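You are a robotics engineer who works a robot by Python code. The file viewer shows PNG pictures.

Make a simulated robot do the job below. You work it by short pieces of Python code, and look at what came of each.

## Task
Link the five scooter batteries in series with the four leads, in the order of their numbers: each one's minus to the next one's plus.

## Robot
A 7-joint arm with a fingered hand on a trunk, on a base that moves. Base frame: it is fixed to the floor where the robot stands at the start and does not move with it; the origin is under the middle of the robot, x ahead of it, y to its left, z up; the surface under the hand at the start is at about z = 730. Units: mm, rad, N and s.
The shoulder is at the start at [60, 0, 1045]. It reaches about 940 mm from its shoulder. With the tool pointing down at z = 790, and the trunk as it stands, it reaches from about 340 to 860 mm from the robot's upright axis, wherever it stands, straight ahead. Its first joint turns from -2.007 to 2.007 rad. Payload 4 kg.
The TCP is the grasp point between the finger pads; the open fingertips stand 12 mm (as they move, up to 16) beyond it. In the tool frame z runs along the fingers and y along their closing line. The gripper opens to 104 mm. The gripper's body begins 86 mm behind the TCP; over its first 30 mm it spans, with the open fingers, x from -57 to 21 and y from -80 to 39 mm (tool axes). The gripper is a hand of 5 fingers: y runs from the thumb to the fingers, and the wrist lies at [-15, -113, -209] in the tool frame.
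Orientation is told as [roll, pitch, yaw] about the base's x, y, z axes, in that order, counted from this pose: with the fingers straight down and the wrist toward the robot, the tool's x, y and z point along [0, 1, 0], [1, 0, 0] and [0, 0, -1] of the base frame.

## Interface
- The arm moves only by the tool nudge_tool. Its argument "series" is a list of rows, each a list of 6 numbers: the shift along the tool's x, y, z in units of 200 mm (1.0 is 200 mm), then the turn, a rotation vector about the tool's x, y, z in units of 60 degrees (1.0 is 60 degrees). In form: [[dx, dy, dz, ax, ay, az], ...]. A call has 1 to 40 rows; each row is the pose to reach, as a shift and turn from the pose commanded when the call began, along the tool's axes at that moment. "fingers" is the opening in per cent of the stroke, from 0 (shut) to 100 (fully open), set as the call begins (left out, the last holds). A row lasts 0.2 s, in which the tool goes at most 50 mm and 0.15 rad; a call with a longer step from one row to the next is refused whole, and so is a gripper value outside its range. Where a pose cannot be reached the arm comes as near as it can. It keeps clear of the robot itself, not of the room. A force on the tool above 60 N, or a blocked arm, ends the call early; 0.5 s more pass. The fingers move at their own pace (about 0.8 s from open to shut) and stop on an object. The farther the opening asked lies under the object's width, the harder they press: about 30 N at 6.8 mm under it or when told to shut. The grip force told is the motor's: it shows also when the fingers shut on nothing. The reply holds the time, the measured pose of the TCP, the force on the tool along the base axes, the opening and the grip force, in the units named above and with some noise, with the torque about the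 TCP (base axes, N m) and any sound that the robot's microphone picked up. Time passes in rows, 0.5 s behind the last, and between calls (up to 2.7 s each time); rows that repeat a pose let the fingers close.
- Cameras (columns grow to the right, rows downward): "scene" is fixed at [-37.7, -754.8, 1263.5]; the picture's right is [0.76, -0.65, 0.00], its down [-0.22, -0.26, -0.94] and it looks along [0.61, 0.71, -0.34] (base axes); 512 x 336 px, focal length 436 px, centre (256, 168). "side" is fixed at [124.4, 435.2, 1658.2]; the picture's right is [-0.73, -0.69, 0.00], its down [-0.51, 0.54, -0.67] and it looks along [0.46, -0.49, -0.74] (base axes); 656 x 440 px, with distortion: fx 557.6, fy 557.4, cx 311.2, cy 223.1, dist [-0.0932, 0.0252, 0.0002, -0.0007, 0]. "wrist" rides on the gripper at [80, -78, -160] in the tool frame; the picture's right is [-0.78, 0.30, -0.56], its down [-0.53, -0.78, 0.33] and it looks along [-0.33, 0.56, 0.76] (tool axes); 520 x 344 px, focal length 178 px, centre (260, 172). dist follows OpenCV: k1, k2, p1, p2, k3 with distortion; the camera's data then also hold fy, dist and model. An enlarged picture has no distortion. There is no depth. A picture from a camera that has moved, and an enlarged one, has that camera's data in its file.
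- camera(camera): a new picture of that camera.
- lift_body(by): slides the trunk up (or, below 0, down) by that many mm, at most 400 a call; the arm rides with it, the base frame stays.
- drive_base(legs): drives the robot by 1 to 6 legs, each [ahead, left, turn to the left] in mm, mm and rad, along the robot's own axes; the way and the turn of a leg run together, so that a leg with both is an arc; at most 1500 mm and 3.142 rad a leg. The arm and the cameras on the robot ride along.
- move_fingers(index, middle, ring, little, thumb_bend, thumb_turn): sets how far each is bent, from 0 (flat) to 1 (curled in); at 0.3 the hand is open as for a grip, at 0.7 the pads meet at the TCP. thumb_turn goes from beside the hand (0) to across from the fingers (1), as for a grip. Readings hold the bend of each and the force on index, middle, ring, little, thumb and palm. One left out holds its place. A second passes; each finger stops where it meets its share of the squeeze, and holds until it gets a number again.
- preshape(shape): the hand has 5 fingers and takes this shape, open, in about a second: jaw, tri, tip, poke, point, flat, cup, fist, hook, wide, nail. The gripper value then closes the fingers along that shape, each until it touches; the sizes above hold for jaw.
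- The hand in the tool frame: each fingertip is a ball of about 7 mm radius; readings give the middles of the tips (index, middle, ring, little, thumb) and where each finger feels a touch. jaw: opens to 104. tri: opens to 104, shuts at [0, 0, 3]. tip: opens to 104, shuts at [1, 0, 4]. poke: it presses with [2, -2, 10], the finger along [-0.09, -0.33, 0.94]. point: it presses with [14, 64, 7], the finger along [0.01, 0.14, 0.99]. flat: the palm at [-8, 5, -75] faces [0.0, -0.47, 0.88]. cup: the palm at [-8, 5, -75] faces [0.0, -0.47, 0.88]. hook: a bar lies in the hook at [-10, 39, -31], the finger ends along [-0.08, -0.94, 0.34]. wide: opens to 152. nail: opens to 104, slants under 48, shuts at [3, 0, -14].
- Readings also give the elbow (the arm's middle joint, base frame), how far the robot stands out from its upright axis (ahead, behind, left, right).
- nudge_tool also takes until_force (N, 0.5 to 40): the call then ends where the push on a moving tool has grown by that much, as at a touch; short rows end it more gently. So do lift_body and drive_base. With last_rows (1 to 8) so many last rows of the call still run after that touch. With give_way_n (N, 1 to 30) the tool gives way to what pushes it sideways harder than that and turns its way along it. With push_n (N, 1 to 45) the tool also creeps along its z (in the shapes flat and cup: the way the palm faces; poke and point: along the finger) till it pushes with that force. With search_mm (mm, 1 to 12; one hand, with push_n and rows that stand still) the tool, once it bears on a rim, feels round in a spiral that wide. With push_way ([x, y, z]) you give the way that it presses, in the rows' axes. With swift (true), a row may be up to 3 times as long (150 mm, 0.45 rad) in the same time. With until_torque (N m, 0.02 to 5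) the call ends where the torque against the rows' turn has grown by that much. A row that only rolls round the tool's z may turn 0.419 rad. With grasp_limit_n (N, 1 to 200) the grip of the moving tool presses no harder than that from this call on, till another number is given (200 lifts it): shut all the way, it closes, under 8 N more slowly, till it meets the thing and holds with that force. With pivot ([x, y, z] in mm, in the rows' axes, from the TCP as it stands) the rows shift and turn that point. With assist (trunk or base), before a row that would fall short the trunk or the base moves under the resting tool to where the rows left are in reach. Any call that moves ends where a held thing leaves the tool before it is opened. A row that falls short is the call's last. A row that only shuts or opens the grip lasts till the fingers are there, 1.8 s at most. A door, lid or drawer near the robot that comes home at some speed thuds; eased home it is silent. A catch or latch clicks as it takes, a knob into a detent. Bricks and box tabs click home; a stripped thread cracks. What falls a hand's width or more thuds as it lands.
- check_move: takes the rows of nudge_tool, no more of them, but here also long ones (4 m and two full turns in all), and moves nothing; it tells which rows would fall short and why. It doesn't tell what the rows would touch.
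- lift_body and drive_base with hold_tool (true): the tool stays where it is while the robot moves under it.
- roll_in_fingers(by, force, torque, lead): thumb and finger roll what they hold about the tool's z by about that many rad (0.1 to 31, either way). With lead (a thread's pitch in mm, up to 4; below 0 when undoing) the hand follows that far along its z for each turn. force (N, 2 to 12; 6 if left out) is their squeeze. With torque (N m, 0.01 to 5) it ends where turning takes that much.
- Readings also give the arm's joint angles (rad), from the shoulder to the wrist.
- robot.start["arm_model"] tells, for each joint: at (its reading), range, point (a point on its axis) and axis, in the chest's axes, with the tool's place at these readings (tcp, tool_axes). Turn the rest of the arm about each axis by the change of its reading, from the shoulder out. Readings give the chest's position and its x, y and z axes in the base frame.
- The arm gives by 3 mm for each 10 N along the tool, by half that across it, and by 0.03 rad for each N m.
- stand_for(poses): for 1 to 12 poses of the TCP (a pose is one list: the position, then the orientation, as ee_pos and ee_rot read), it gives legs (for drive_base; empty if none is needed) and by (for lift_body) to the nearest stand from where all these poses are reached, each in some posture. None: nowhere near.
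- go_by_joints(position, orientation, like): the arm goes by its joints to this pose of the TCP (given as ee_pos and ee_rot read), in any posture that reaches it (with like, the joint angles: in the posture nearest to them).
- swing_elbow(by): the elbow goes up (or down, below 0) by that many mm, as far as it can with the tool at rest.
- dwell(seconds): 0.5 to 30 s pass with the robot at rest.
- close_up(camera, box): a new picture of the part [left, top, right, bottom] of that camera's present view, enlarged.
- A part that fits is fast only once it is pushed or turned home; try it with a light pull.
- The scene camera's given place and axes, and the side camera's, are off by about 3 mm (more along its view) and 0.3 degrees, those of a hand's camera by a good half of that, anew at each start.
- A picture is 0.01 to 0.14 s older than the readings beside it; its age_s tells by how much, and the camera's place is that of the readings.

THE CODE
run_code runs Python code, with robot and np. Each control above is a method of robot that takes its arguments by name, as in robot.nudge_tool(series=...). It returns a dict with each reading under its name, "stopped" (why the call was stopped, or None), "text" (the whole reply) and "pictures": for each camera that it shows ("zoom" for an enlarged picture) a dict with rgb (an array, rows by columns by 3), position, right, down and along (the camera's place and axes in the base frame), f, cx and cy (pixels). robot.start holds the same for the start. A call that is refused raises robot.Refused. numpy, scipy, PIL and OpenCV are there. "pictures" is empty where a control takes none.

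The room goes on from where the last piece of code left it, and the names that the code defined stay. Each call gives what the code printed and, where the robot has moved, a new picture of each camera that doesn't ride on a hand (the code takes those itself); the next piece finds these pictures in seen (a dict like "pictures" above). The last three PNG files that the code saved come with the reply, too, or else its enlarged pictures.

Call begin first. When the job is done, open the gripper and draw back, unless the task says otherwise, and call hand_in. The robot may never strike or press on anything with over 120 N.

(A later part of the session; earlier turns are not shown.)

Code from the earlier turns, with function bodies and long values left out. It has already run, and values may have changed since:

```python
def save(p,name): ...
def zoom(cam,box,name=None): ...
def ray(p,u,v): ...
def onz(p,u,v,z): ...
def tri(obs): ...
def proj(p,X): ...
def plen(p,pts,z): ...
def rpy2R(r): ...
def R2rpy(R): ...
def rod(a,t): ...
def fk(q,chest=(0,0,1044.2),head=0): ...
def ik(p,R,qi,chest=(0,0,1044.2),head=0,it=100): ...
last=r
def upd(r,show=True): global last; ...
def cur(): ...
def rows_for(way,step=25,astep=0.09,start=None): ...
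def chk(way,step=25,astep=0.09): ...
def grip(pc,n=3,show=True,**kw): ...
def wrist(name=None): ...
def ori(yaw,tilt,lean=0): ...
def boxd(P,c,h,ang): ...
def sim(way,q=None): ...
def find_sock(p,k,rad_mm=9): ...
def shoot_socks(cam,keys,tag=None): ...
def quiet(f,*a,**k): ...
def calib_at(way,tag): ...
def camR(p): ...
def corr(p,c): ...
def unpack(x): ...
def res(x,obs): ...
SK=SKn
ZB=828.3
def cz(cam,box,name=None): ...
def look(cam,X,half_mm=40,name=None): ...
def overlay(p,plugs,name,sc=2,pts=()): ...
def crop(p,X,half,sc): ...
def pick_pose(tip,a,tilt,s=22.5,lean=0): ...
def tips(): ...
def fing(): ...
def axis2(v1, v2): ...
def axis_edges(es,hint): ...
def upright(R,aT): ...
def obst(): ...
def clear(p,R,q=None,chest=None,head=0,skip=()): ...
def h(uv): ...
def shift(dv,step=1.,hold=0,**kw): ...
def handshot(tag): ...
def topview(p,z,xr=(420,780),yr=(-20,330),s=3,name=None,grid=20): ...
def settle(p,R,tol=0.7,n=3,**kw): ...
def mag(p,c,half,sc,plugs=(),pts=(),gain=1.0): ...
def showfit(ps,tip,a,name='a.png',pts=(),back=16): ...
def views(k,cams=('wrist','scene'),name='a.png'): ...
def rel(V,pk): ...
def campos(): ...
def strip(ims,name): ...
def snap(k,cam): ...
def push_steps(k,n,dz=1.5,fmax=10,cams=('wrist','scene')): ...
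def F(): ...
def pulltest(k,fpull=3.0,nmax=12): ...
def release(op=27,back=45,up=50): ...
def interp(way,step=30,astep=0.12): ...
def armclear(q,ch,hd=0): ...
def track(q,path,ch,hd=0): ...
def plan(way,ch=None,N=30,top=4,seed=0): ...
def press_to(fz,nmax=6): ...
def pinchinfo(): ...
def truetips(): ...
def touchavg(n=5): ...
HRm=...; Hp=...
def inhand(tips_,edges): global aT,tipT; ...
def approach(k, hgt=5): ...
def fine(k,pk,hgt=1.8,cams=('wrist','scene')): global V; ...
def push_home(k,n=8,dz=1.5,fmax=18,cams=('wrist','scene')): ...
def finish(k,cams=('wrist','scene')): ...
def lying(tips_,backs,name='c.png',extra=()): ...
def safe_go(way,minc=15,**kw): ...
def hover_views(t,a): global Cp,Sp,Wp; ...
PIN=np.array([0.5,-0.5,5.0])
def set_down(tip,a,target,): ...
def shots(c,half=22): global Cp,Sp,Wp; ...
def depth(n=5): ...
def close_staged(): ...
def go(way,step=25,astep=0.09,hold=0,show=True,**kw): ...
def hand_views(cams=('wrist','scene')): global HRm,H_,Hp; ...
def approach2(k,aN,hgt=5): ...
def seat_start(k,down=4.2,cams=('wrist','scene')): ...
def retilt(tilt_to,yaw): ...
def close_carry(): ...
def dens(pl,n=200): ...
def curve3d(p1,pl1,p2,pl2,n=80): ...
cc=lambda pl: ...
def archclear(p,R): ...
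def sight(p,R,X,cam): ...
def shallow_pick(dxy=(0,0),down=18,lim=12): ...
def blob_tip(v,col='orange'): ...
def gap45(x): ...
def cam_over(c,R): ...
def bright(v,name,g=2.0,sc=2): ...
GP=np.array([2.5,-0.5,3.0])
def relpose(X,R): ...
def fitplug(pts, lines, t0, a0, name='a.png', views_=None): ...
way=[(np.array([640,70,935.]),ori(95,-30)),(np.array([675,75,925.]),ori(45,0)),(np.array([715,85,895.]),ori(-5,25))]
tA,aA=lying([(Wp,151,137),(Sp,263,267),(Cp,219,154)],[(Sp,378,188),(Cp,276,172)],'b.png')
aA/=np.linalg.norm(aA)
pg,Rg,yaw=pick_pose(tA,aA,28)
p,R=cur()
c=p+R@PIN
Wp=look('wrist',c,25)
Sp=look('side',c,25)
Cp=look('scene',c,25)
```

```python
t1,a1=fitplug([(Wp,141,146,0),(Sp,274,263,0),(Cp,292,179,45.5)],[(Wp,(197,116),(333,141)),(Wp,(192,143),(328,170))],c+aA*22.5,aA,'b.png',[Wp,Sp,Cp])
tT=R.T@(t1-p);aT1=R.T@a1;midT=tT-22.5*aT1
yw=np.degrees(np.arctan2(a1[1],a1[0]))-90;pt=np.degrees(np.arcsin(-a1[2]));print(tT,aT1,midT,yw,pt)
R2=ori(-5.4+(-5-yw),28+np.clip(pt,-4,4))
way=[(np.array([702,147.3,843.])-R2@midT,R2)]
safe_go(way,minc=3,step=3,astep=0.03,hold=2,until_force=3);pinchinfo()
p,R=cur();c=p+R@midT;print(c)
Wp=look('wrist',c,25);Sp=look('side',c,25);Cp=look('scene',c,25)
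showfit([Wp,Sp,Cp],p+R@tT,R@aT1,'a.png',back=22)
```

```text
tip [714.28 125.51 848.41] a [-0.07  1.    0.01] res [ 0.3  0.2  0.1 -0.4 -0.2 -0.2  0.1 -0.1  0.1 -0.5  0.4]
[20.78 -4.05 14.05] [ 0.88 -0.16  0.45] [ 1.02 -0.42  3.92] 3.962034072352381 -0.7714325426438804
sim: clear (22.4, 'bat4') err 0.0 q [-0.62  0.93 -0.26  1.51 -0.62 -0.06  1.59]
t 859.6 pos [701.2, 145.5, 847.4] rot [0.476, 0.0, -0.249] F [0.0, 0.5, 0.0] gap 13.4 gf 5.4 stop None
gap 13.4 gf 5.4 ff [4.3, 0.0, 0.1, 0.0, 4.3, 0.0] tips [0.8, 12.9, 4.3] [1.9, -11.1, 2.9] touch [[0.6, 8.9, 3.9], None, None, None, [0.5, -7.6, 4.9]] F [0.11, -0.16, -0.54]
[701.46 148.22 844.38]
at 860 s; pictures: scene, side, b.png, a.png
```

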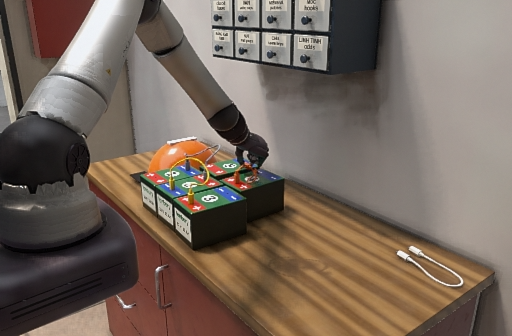

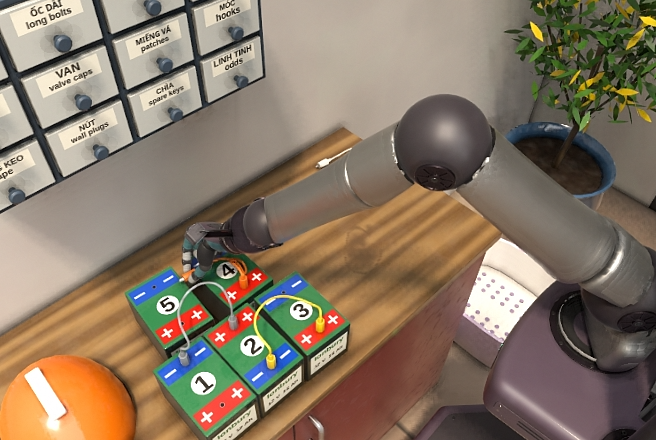

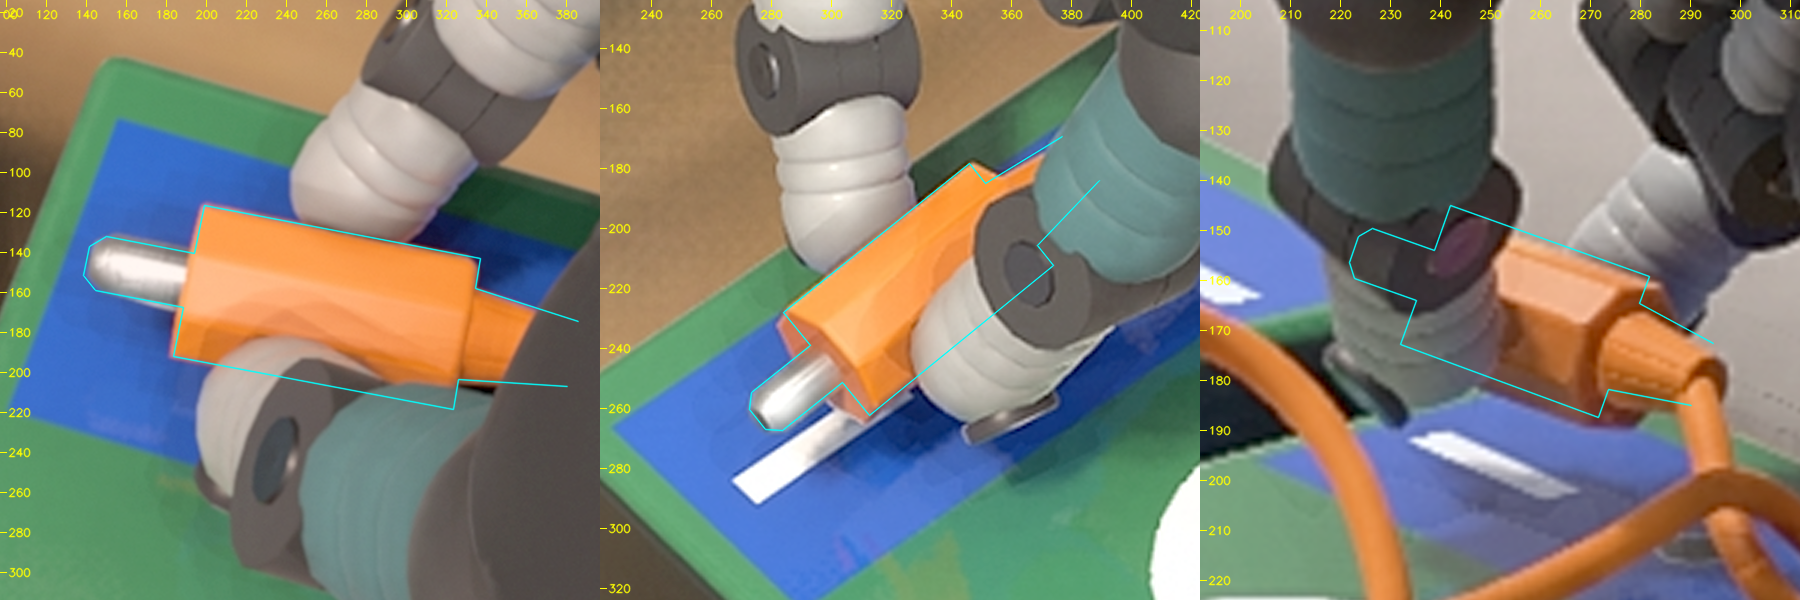

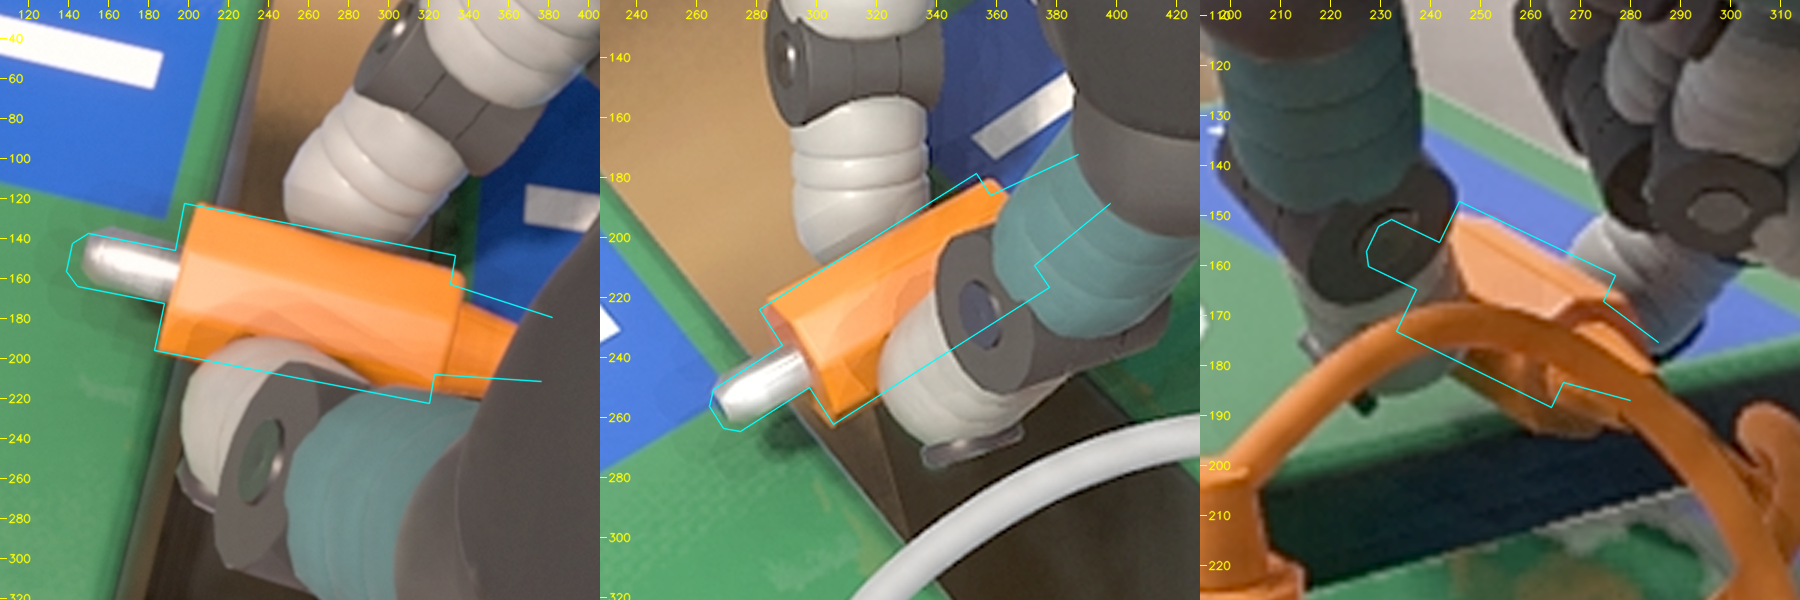

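```python
shift([0,0,-6],step=2,hold=1,until_force=1.5,show=False)
shift([0,0,-7],step=1,until_force=1.2);pinchinfo()
p,R=cur();c=p+R@midT;print('mid',c);tS,aS=p+R@tT,R@aT1
grip(19,n=4,grasp_limit_n=200)
Wp=look('wrist',c,25);Sp=look('side',c,25);Cp=look('scene',c,25)
showfit([Wp,Sp,Cp],tS,aS,'a.png',back=22)
```

```text
t 861.8 pos [702.1, 146.3, 839.7] rot [0.476, 0.0, -0.249] F [-0.1, -1.0, 2.7] gap 10.0 gf 6.4 stop stopped in row 4: the force on the tool changed by as much as was asked; the commanded pose now lies on the row's line, as far along as the tool got
gap 10.0 gf 6.4 ff [5.0, 0.0, 0.0, 0.1, 5.4, 0.1] tips [0.7, 12.0, 4.4] [0.2, -12.2, 2.9] touch [[-0.2, 8.0, 3.4], None, None, None, [1.1, -6.7, 5.2]] F None
mid [702.36 149.02 836.68]
t 863.7 pos [701.7, 145.9, 839.2] rot [0.476, 0.0, -0.249] F [-0.6, -0.4, -0.4] gap 20.7 gf 0.1 stop None
at 864 s; pictures: scene, side, a.png
```

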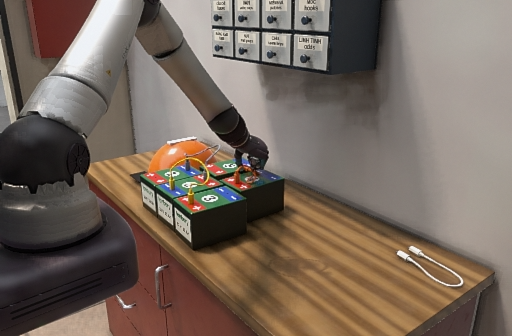

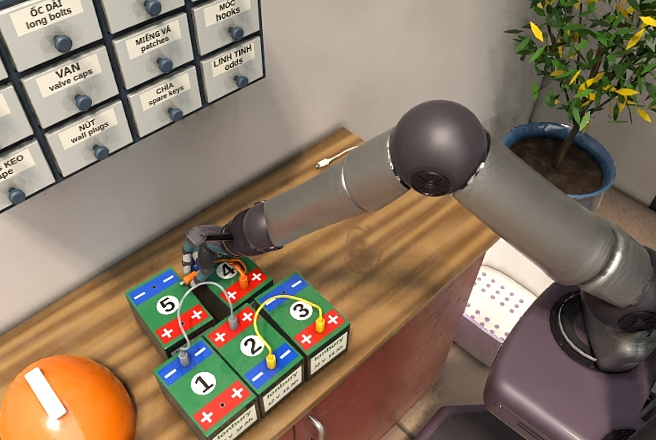

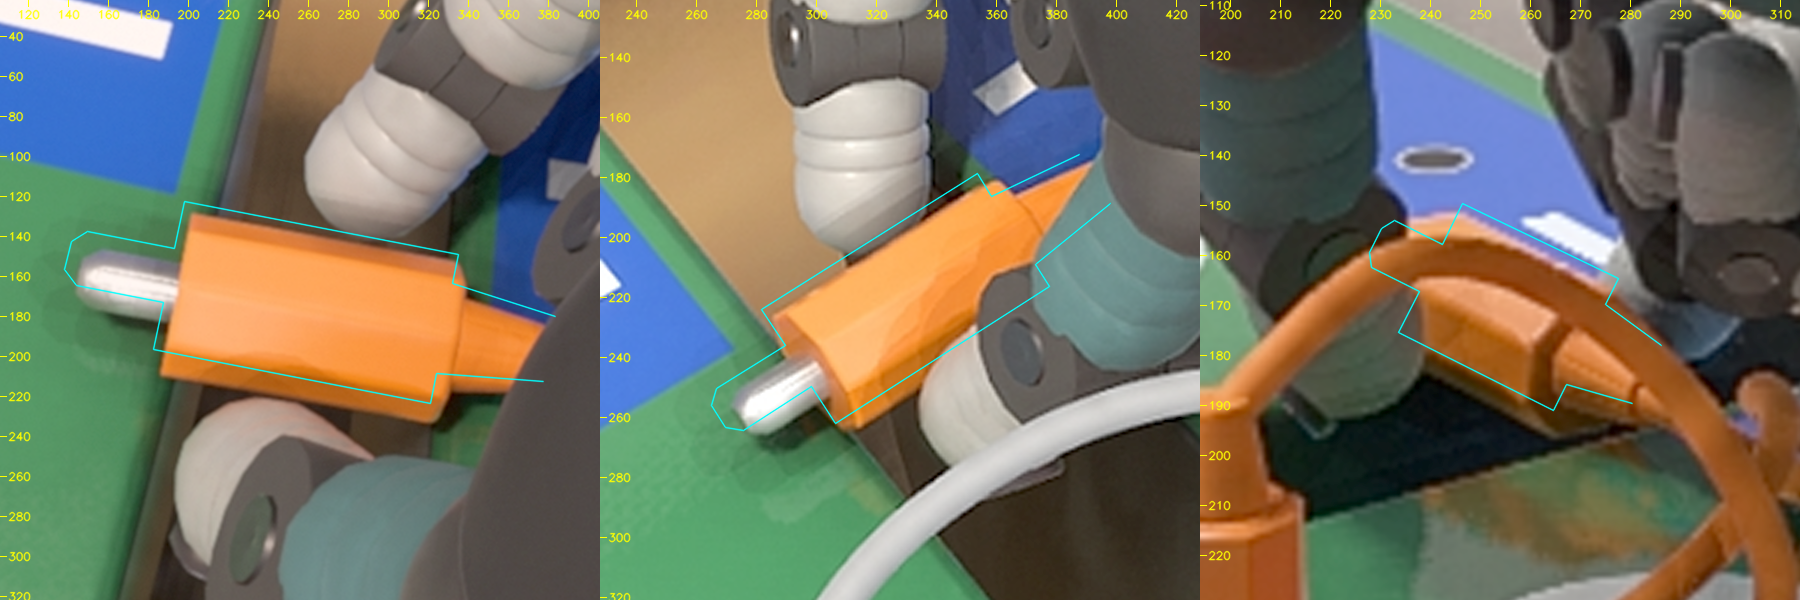

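```python
t2,a2=fitplug([(Wp,145,160,0),(Sp,273,259,0),(Cp,281.5,188,45.5)],[(Wp,(201,137),(336,160)),(Wp,(196,160),(334,183)),(Sp,(286,226),(357,182))],tS,aS,'b.png',[Wp,Sp,Cp])
yw=np.degrees(np.arctan2(a2[1],a2[0]))-90;pt=np.degrees(np.arcsin(-a2[2]));print('yaw',yw,'pitch',pt,'mid',t2-22.5*a2)
R2=ori(yw,min(35-pt,36));p2=t2-22.5*a2-R2@GP;print(p2,cur()[0],clear(p2,R2))
```

```text
tip [700.67 170.8  839.82] a [0.02 0.99 0.1 ] res [-0.3  0.7 -0.1 -0.4 -0.3 -0.2  0.7 -0.4  0.3 -0.3 -0.3  0. ]
yaw -1.0848761368395827 pitch -5.936209903732896 mid [700.25 148.43 837.49]
[700.68 144.63 838.45] [701.7 145.9 839.2] (12.0, 'bat4')
at 864 s; pictures: b.png
```

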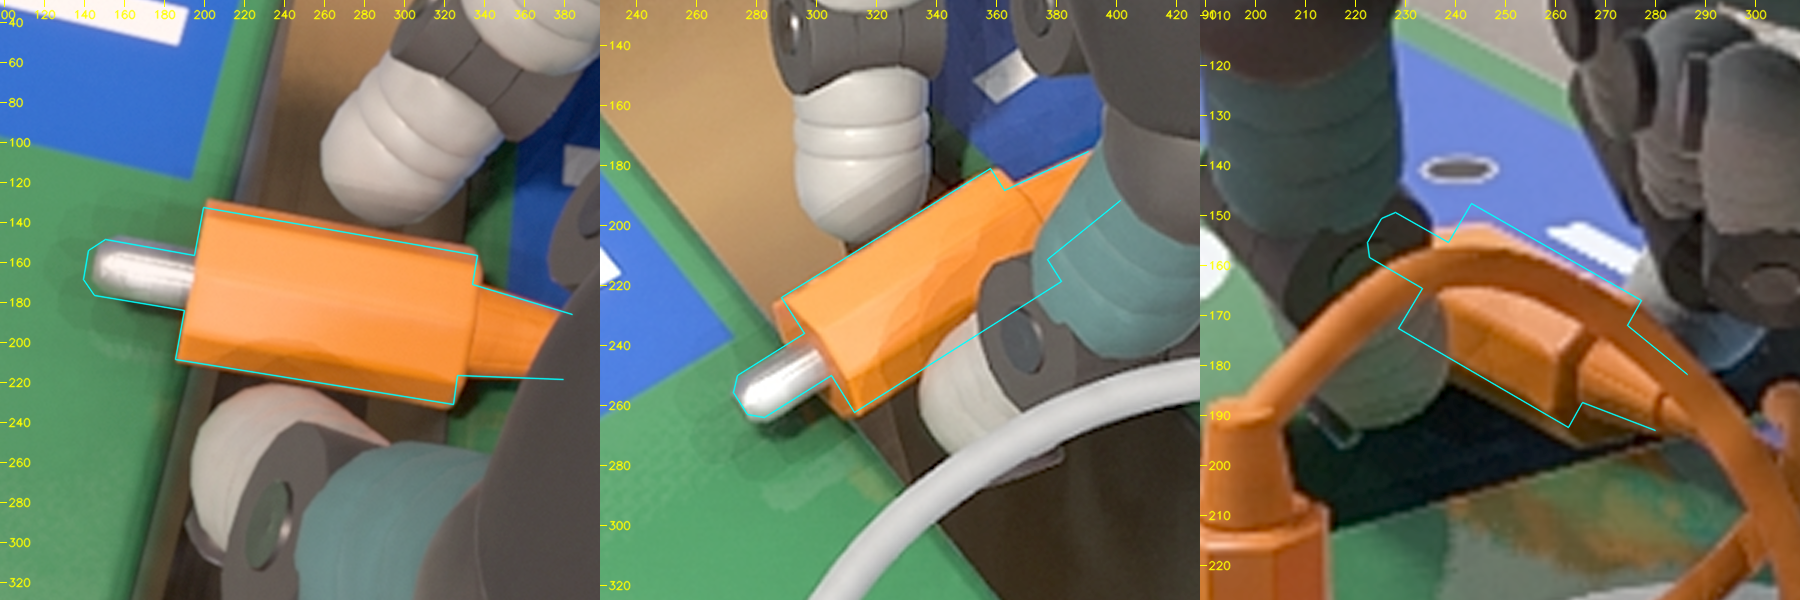

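```python
R2=ori(-3,35);p2=np.array([701.0,147.6,835.0])-R2@GP;print(p2)
go([(p2,R2)],step=1,astep=0.02,hold=2,until_force=2.5);pinchinfo()
grip(16,n=3,show=False)
close_carry();depth(3)
p,R=cur()
Wp=look('wrist',c,25);Sp=look('side',c,25);Cp=look('scene',c,25)
showfit([Wp,Sp,Cp],p+R@np.array([21,-0.5,16.]),R@np.array([0.82,0,0.57]),'a.png',back=22)
```

```text
[701.3  143.81 836.02]
t 866.7 pos [702.5, 143.7, 836.8] rot [0.617, 0.003, -0.057] F [0.6, 0.0, 0.4] gap 20.7 gf 0.0 stop None
gap 20.7 gf 0.0 ff [0.0, 0.1, 0.1, 0.0, 0.0, 0.0] tips [0.1, 17.3, 3.7] [1.8, -18.3, 2.8] touch None F [-0.03, 0.17, 0.01]
gap 11.6 gf 14.4 ff [12.7, 0.0, 0.1, 0.1, 12.9, 0.1] tips [1.6, 11.1, 3.3] [0.1, -12.1, 2.2] touch [[1.1, 6.7, 2.9], None, None, None, [1.1, -6.8, 1.8]] F [-0.08, -0.1, -0.17]
touch [[1.8, 7.3, 3.2], [1.1, -7.3, 1.5]] u 1.1 gap 11.6 gf 14.1 F [-0.08, -0.08, 0.03]
at 873 s; pictures: scene, side, a.png
```

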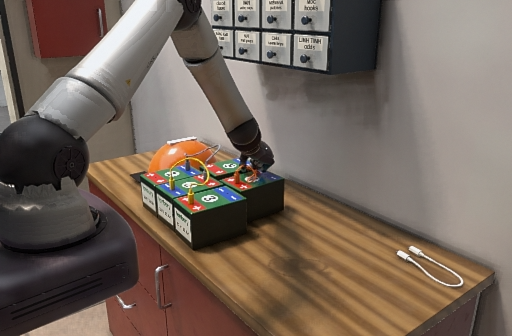

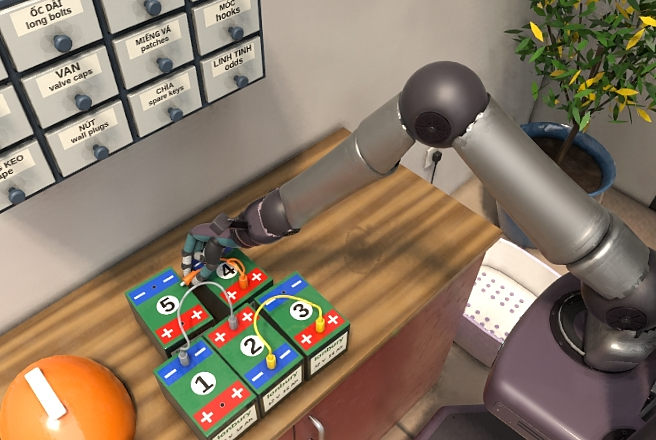

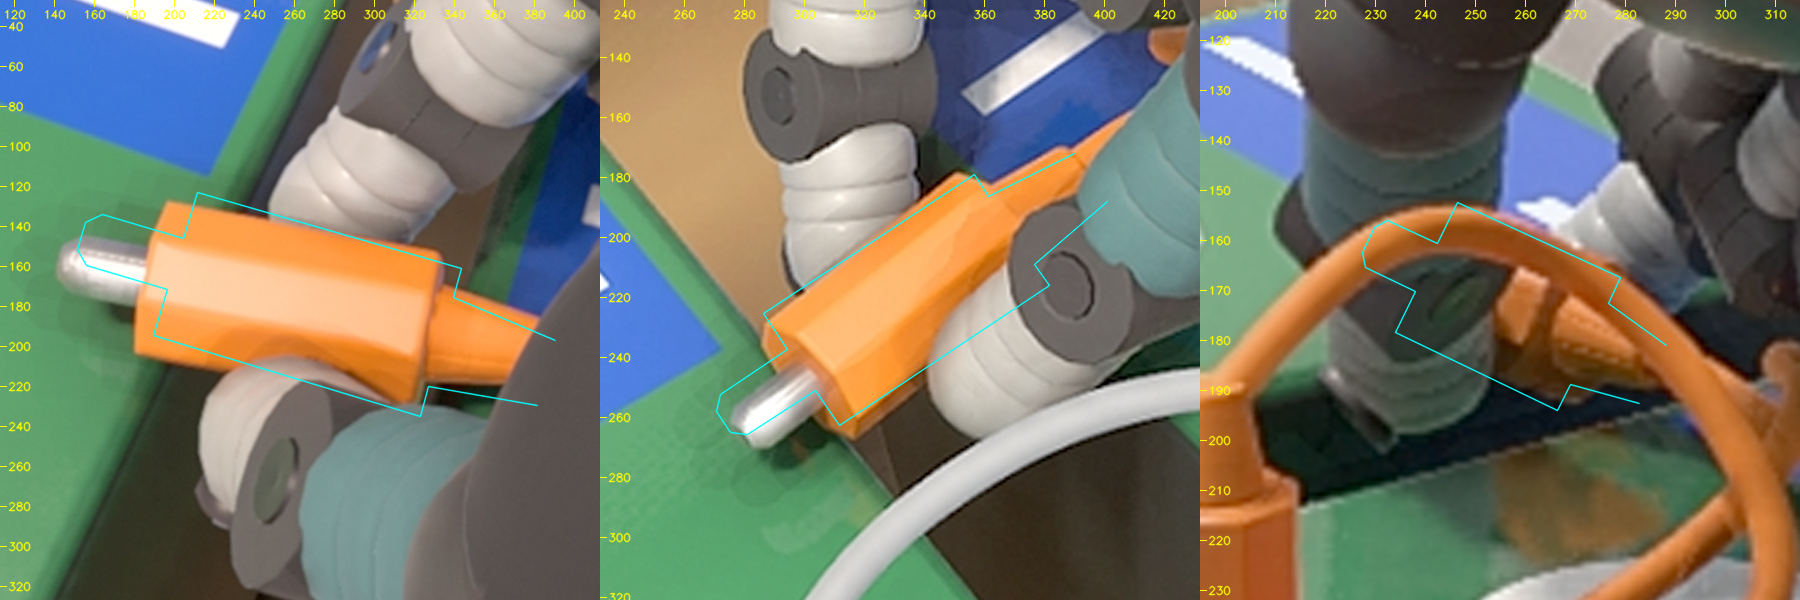

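```python
t3,a3=fitplug([(Wp,141,160,0),(Sp,278,267,0),(Sp,390,176,45.5),(Cp,282,184,45.5)],[(Wp,(192,143),(328,169)),(Wp,(186,168),(324,197)),(Sp,(287,228),(352,179))],p+R@np.array([21,-0.5,16.]),R@np.array([0.82,0,0.57]),'b.png',[Wp,Sp,Cp])
tipT,aT=R.T@(t3-p),R.T@a3;relT=tipT-45.5*aT;print(tipT,aT)
shift([0,0,15],step=3,hold=1);pinchinfo()
Rf=upright(ori(163,-55),aT);print(R2rpy(Rf))
wayA=[relpose((700,112,895),ori(15,18)),relpose((672,55,930),ori(65,-12)),relpose((625,28,930),ori(115,-38)),relpose((572,38,915),Rf)]
wf=(SK['3-']+[0,0,16]-Rf@tipT,Rf)
for w in wayA+[wf,(wf[0]-[0,0,25],Rf)]: print(w[0].round(),clear(*w),archclear(*w))
w_,e_,q_=sim(wayA+[wf])
```

```text
tip [698.73 171.37 838.27] a [-0.04  1.    0.03] res [ 0.1  0.5  0.2 -0.   0.  -0.  -0.9 -0.  -0.6  0.9 -0.5  0.5 -0.6  0.3  0.4]
[23.03 -5.08 14.43] [ 0.83 -0.1   0.55]
t 874.3 pos [701.2, 144.5, 850.8] rot [0.617, 0.003, -0.055] F [-0.1, -0.2, 0.0] gap 12.0 gf 13.6 stop None
gap 12.0 gf 13.6 ff [12.2, 0.1, 0.1, 0.0, 12.6, 0.1] tips [1.3, 12.2, 4.3] [1.3, -11.9, 2.2] touch [[1.7, 7.3, 3.2], None, None, None, [1.7, -6.8, 1.7]] F None
[-0.98 -0.1   2.85]
[696. 129. 889.] (48.5, 'plug4+') {'gray': 59, 'yellow': 126}
[661.  61. 916.] (53.3, 'plug4+') {'gray': 76, 'yellow': 125}
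[620.  26. 913.] (50.5, 'plug4+') {'gray': 96, 'yellow': 76}
[570.  39. 897.] (63.4, 'plug4+') {'gray': 95, 'yellow': 40}
[557.  51. 872.] (41.5, 'bat3') {'gray': 91, 'yellow': 18}
[557.  51. 847.] (16.5, 'bat3') {'gray': 95, 'yellow': 23}
sim: clear (32.1, 'plug4+') err 0.0001 q [ 0.71  1.94  1.75  1.43 -0.81  1.44 -2.5 ]
at 874 s; pictures: scene, side, b.png
```

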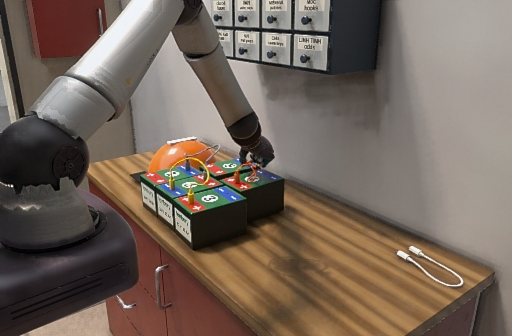

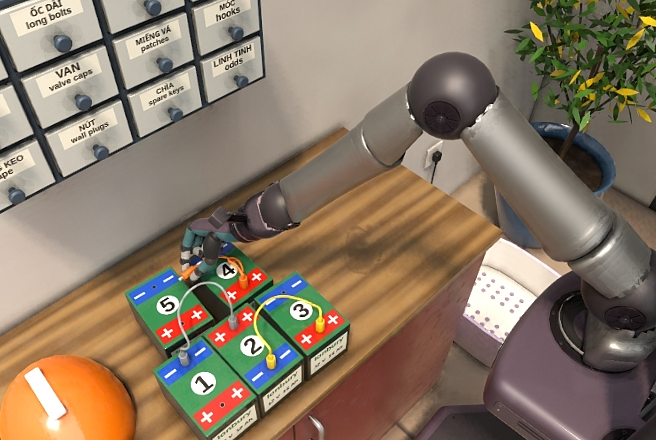

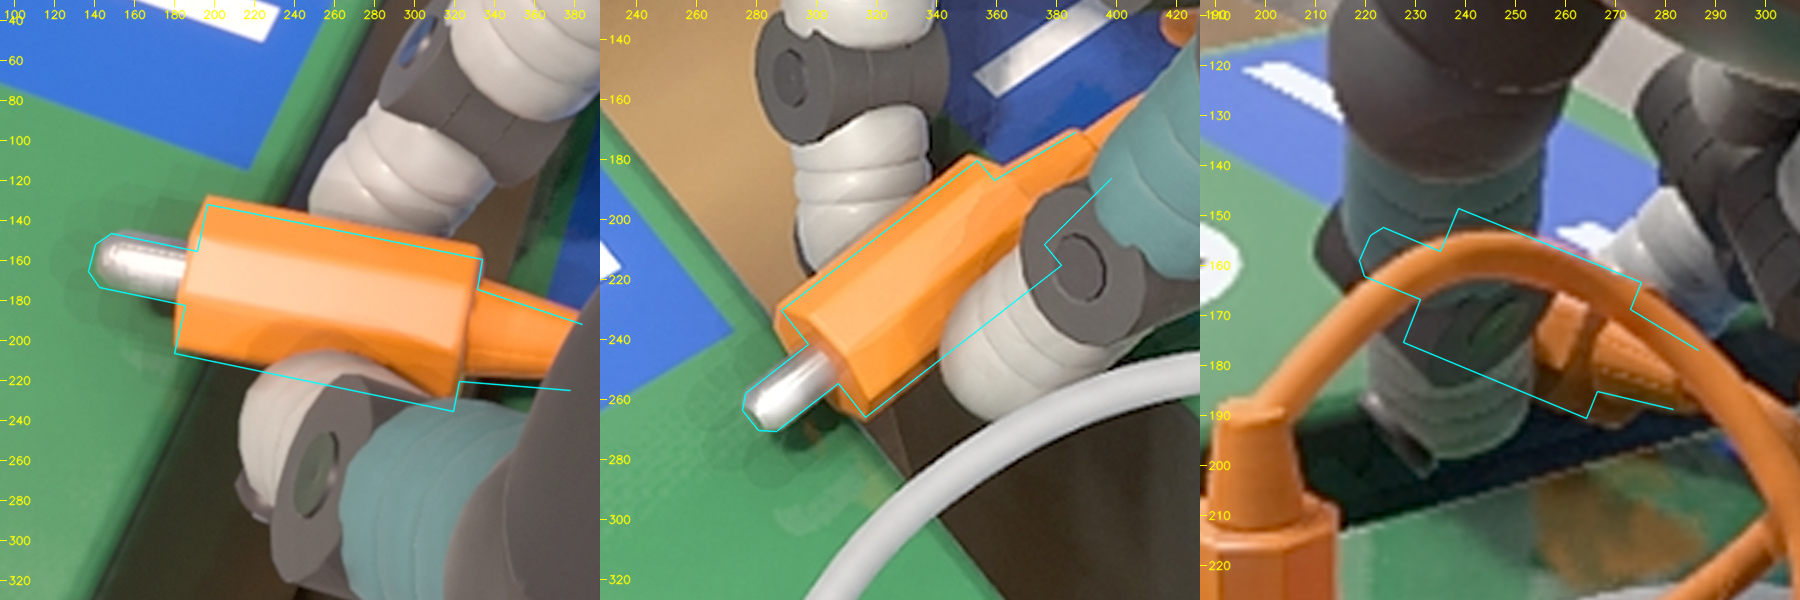

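```python
safe_go(wayA[:2],step=6,astep=0.06,hold=0);pinchinfo()
look('scene',[650,70,870],60,'a.png')
safe_go(wayA[2:],step=6,astep=0.06,hold=1);pinchinfo()
print(last['joint angles'],last['elbow'])
look('side',[600,70,860],60,'b.png');look('wrist',[595,70,850],70,'c.png');
```

```text
sim: clear (32.1, 'plug4+') err 0.0001 q [ 0.51  1.15  1.27  1.56 -1.21  0.63 -0.23]
t 879.9 pos [660.8, 59.5, 916.8] rot [-0.213, 0.001, 1.136] F [0.5, 0.0, 0.1] gap 11.8 gf 13.7 stop None
gap 11.8 gf 13.7 ff [12.1, 0.0, 0.1, 0.0, 12.4, 0.0] tips [0.8, 11.7, 4.4] [1.3, -11.9, 2.2] touch [[1.8, 7.3, 3.9], None, None, None, [1.2, -6.4, 1.5]] F None
sim: clear (42.5, 'plug4+') err 0.0001 q [ 0.69  1.89  1.79  1.38 -0.77  1.48 -2.49]
t 887.5 pos [570.3, 39.4, 897.7] rot [-0.979, -0.102, 2.842] F [-0.9, 0.0, 0.4] gap 11.3 gf 14.6 stop None
gap 11.3 gf 14.6 ff [12.0, 0.0, 0.1, 0.0, 12.2, 0.0] tips [0.2, 11.1, 3.6] [0.2, -12.8, 3.1] touch [[0.9, 7.3, 2.9], None, None, None, [0.1, -8.8, 2.0]] F None
[0.689, 1.881, 1.785, 1.386, -0.764, 1.475, -2.48] [360.2, -362.1, 968.3]
at 888 s; pictures: scene, side, a.png, b.png, c.png
```

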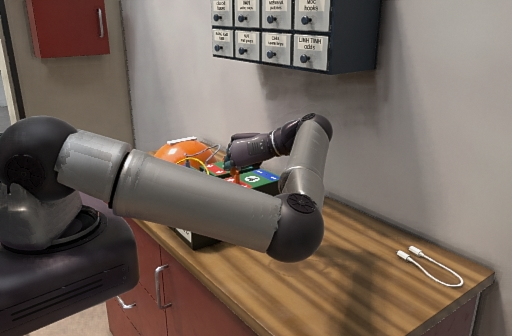

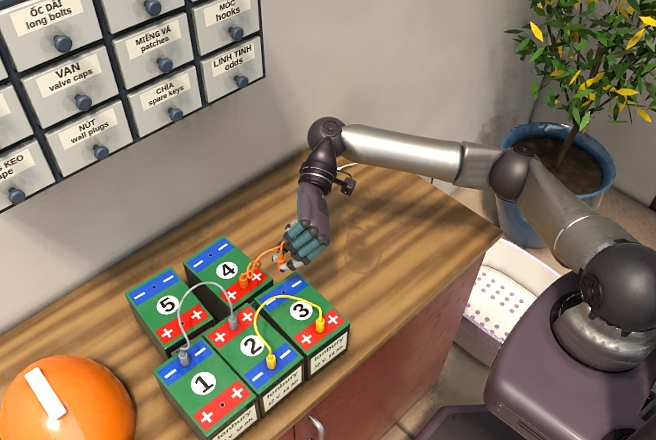

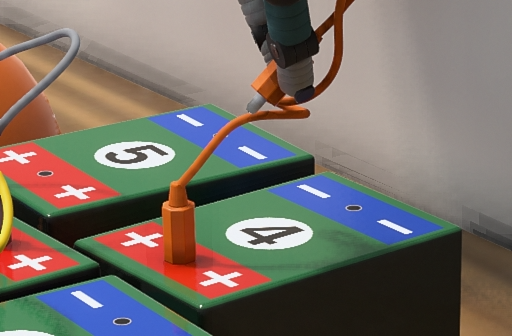

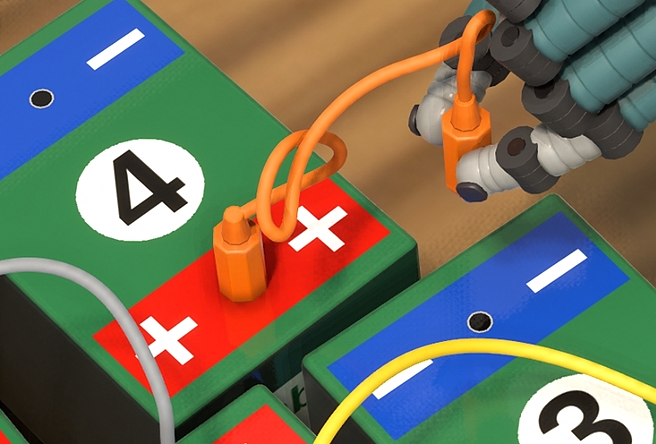

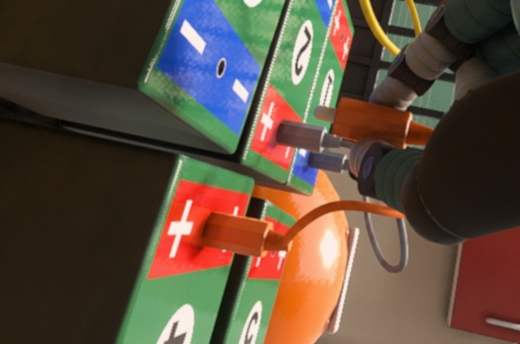

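```python
r=upd(robot.lift_body(by=-90,hold_tool=True));print(r['elbow'],r['joint angles'],r['chest position'])
safe_go([wf],step=4,astep=0.04,hold=2,until_force=3);pinchinfo();print(last['elbow'])
H_=hand_views(('wrist','scene','side'))
```

```text
t 889.4 pos [570.3, 39.9, 899.7] rot [-0.977, -0.101, 2.841] F [0.1, 0.9, -0.1] gap 11.2 gf 14.8 stop None
[371.7, -357.8, 923.4] [0.667, 1.756, 1.892, 1.395, -0.679, 1.506, -2.346] [46.1, -148.1, 986.0]
sim: clear (41.5, 'bat3') err 0.0 q [ 0.69  1.81  1.85  1.45 -0.72  1.46 -2.36]
t 891.8 pos [557.8, 51.6, 870.1] rot [-0.984, -0.096, 2.851] F [-1.0, 0.2, 0.8] gap 11.2 gf 14.3 stop None
gap 11.2 gf 14.3 ff [12.0, 0.1, 0.1, 0.0, 12.3, 0.1] tips [1.1, 12.4, 3.6] [0.6, -12.2, 2.8] touch [[1.3, 7.3, 3.3], None, None, None, [-0.2, -7.2, 2.3]] F [-0.21, 0.07, -0.4]
[370.6, -362.3, 901.8]
at 892 s; pictures: scene, side, a.png
```

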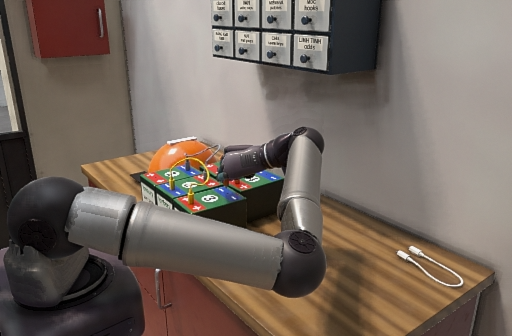

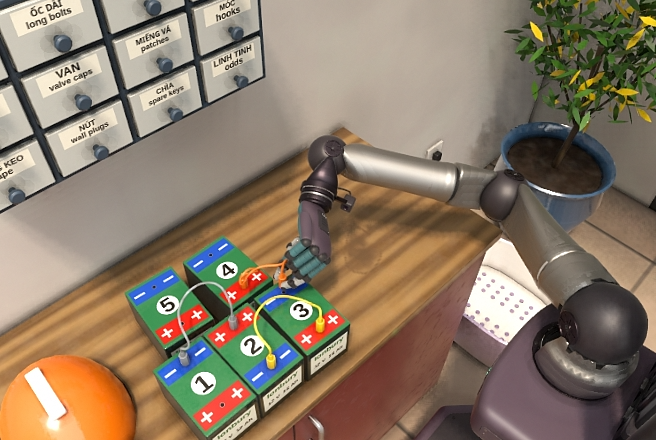

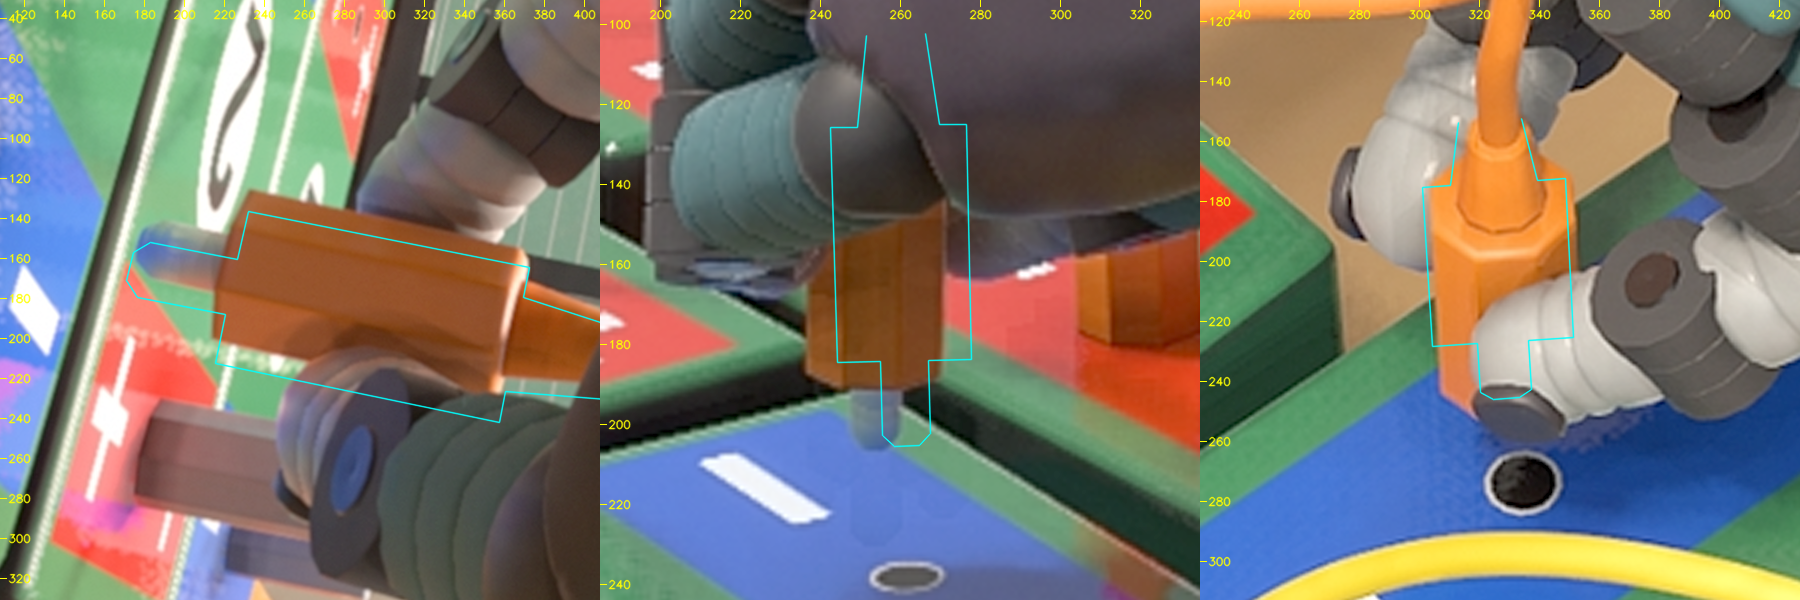

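```python
t4,a4=fitplug([(H_[0],175,156,0),(H_[1],254,206.5,0),(H_[2],327,158,45.5),(H_[2],328.3,190,None)],
  [(H_[0],(229,135),(364,163)),(H_[0],(222,159),(360,189)),(H_[1],(237,165),(236.3,188)),(H_[1],(271,147),(270.3,188)),(H_[2],(304,190),(307,246))],Hp+HRm@tipT,HRm@aT,'b.png',H_)
tipT,aT=HRm.T@(t4-Hp),HRm.T@a4;print(tipT,aT)
approach('3-',5);pinchinfo()
V=views('3-',('wrist','scene','side'))
```

```text
tip [557.65  52.23 841.99] a [-0.02  0.04 -1.  ] res [-0.5 -0.1 -0.1  0.1 -0.1 -0.   0.3 -0.   0.2  0.3 -0.4 -0.  -0.7  0.3  0.5]
[23.02 -2.37 15.97] [ 0.81 -0.06  0.58]
clear (15.9, 'bat3')
t 893.1 pos [558.1, 51.2, 862.2] rot [-0.947, -0.06, 2.848] F [-0.1, 0.9, -0.5] gap 11.2 gf 13.7 stop None
gap 11.2 gf 13.7 ff [12.0, 0.0, 0.0, 0.1, 12.3, 0.0] tips [1.1, 12.4, 3.6] [0.6, -12.2, 2.8] touch [[0.2, 7.4, 2.5], None, None, None, [0.6, -9.1, 1.9]] F [0.25, 0.2, -0.32]
wrist tip [218.67 163.42] sock [186.9  157.68] [183.51 168.46]
scene tip [253.02 182.78] sock [255.61 196.14] [255.85 196.95]
side tip [326.41 241.39] sock [328.71 249.78] None
tip-sock [-0.39  1.04  5.79] axis [ 0.01 -0.   -1.  ]
at 893 s; pictures: scene, side, b.png, a.png
```

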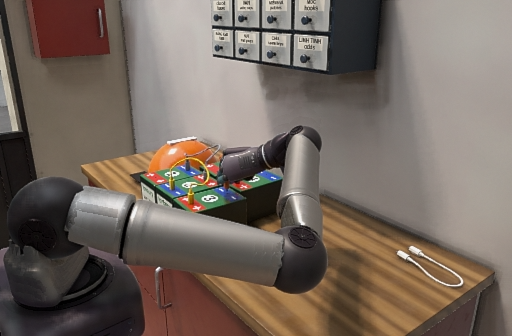

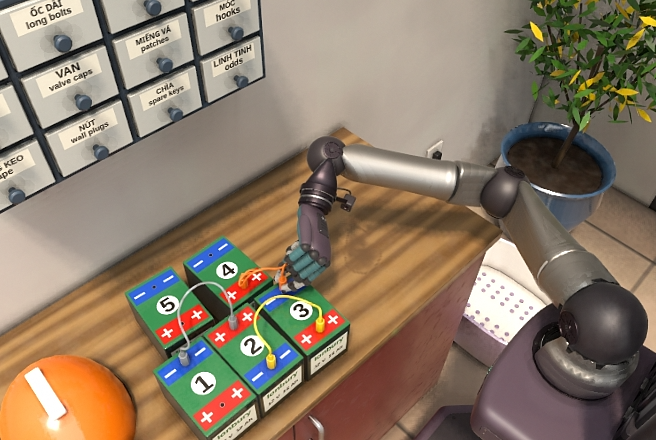

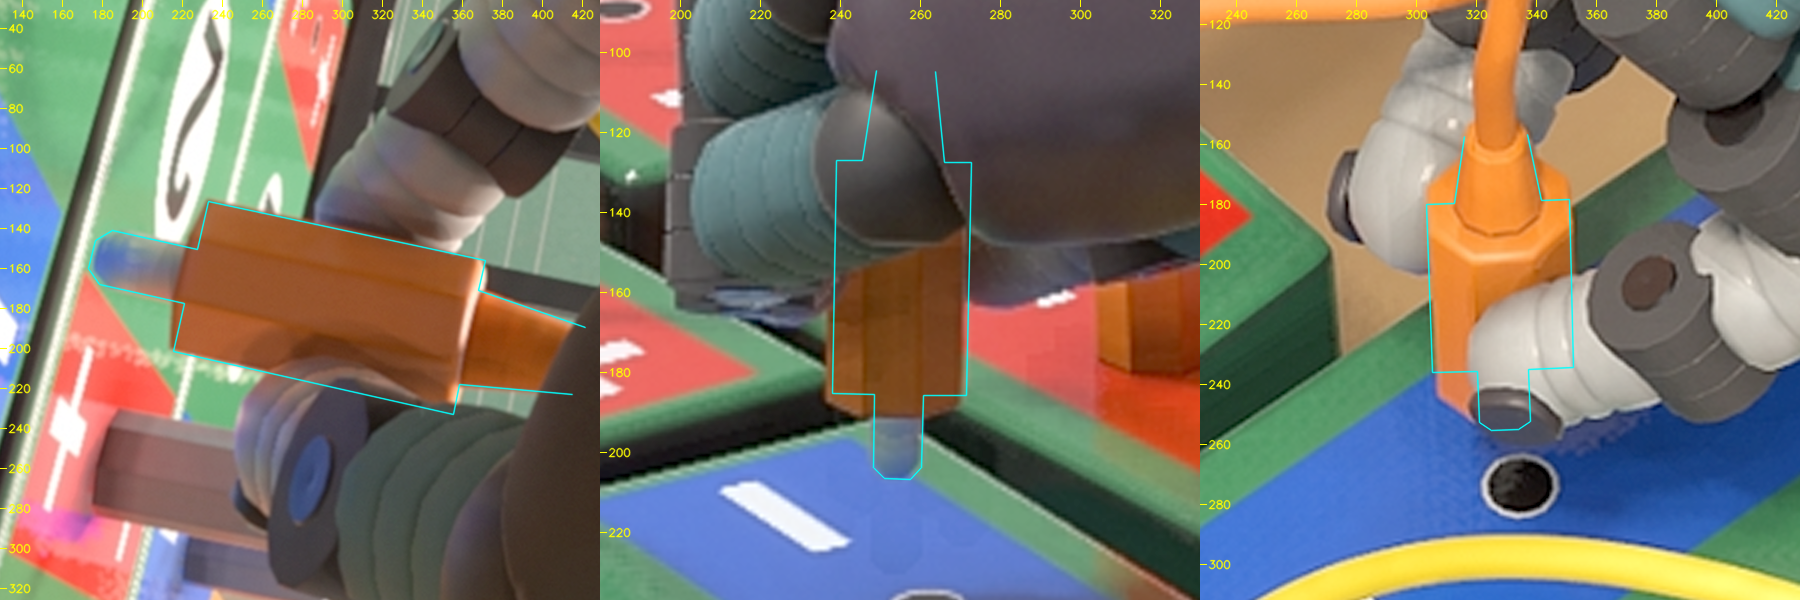

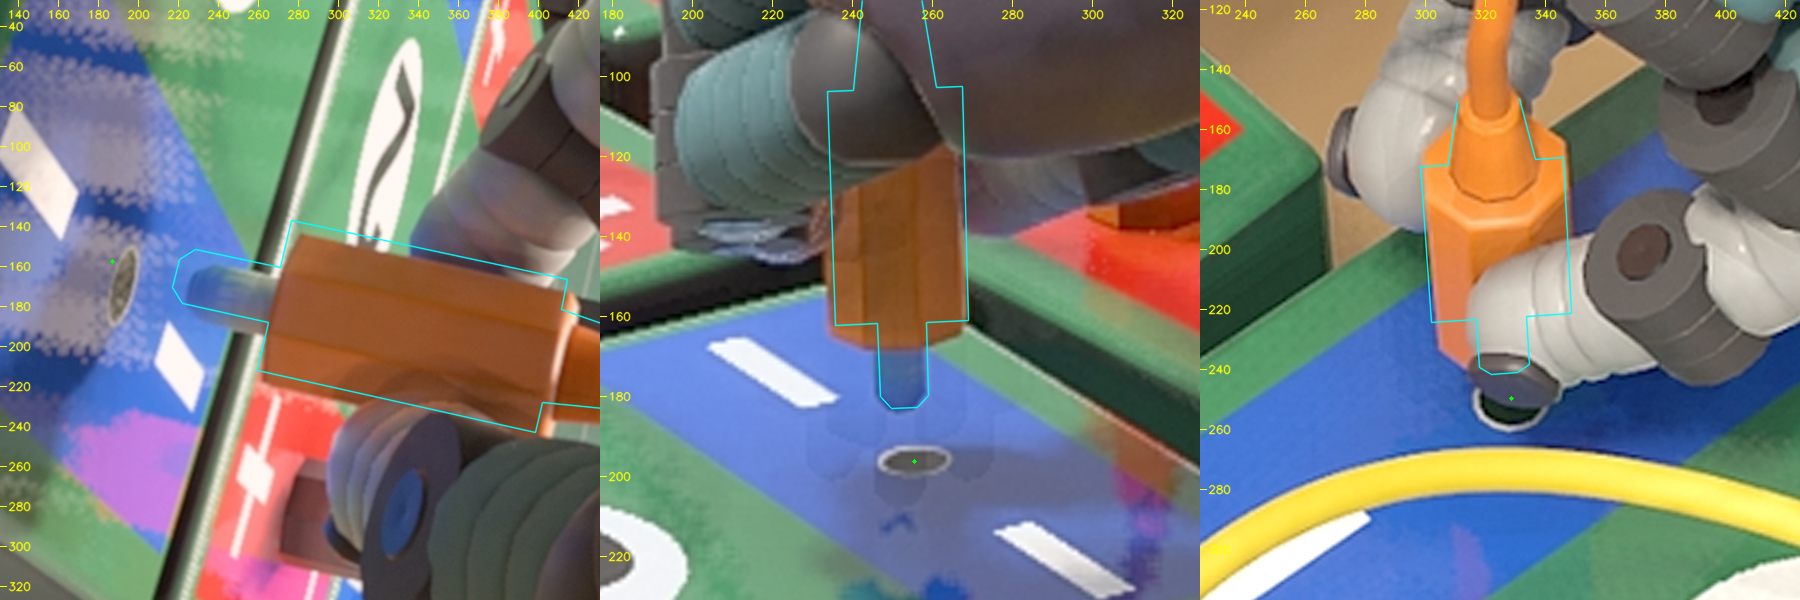

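```python
fine('3-',{'wrist':((224,171),(192.5,170)),'scene':((252,184),(255.5,196.3)),'side':((327.7,241.5),(328.7,249.8))},hgt=1.8,cams=('wrist','scene','side'))
```

```text
tip [558.69  50.69 834.44] [1.39, 0.95, 0.59] sock [559.66  49.93 828.78] [1.59, 0.85, 0.88] d [-0.97  0.76  5.66]
t 895.0 pos [558.7, 49.5, 857.9] rot [-0.947, -0.06, 2.848] F [0.3, 0.0, -0.3] gap 11.2 gf 14.0 stop None
wrist tip [194.73 157.81] sock [188.3  155.69] [186.55 161.28]
scene tip [256.89 193.18] sock [255.61 196.14] [257.48 196.47]
side tip [329.6  245.18] sock [328.71 249.78] None
tip-sock [ 0.21 -0.66  1.49] axis [ 0.01 -0.   -1.  ]
at 895 s; pictures: scene, side, a.png
```

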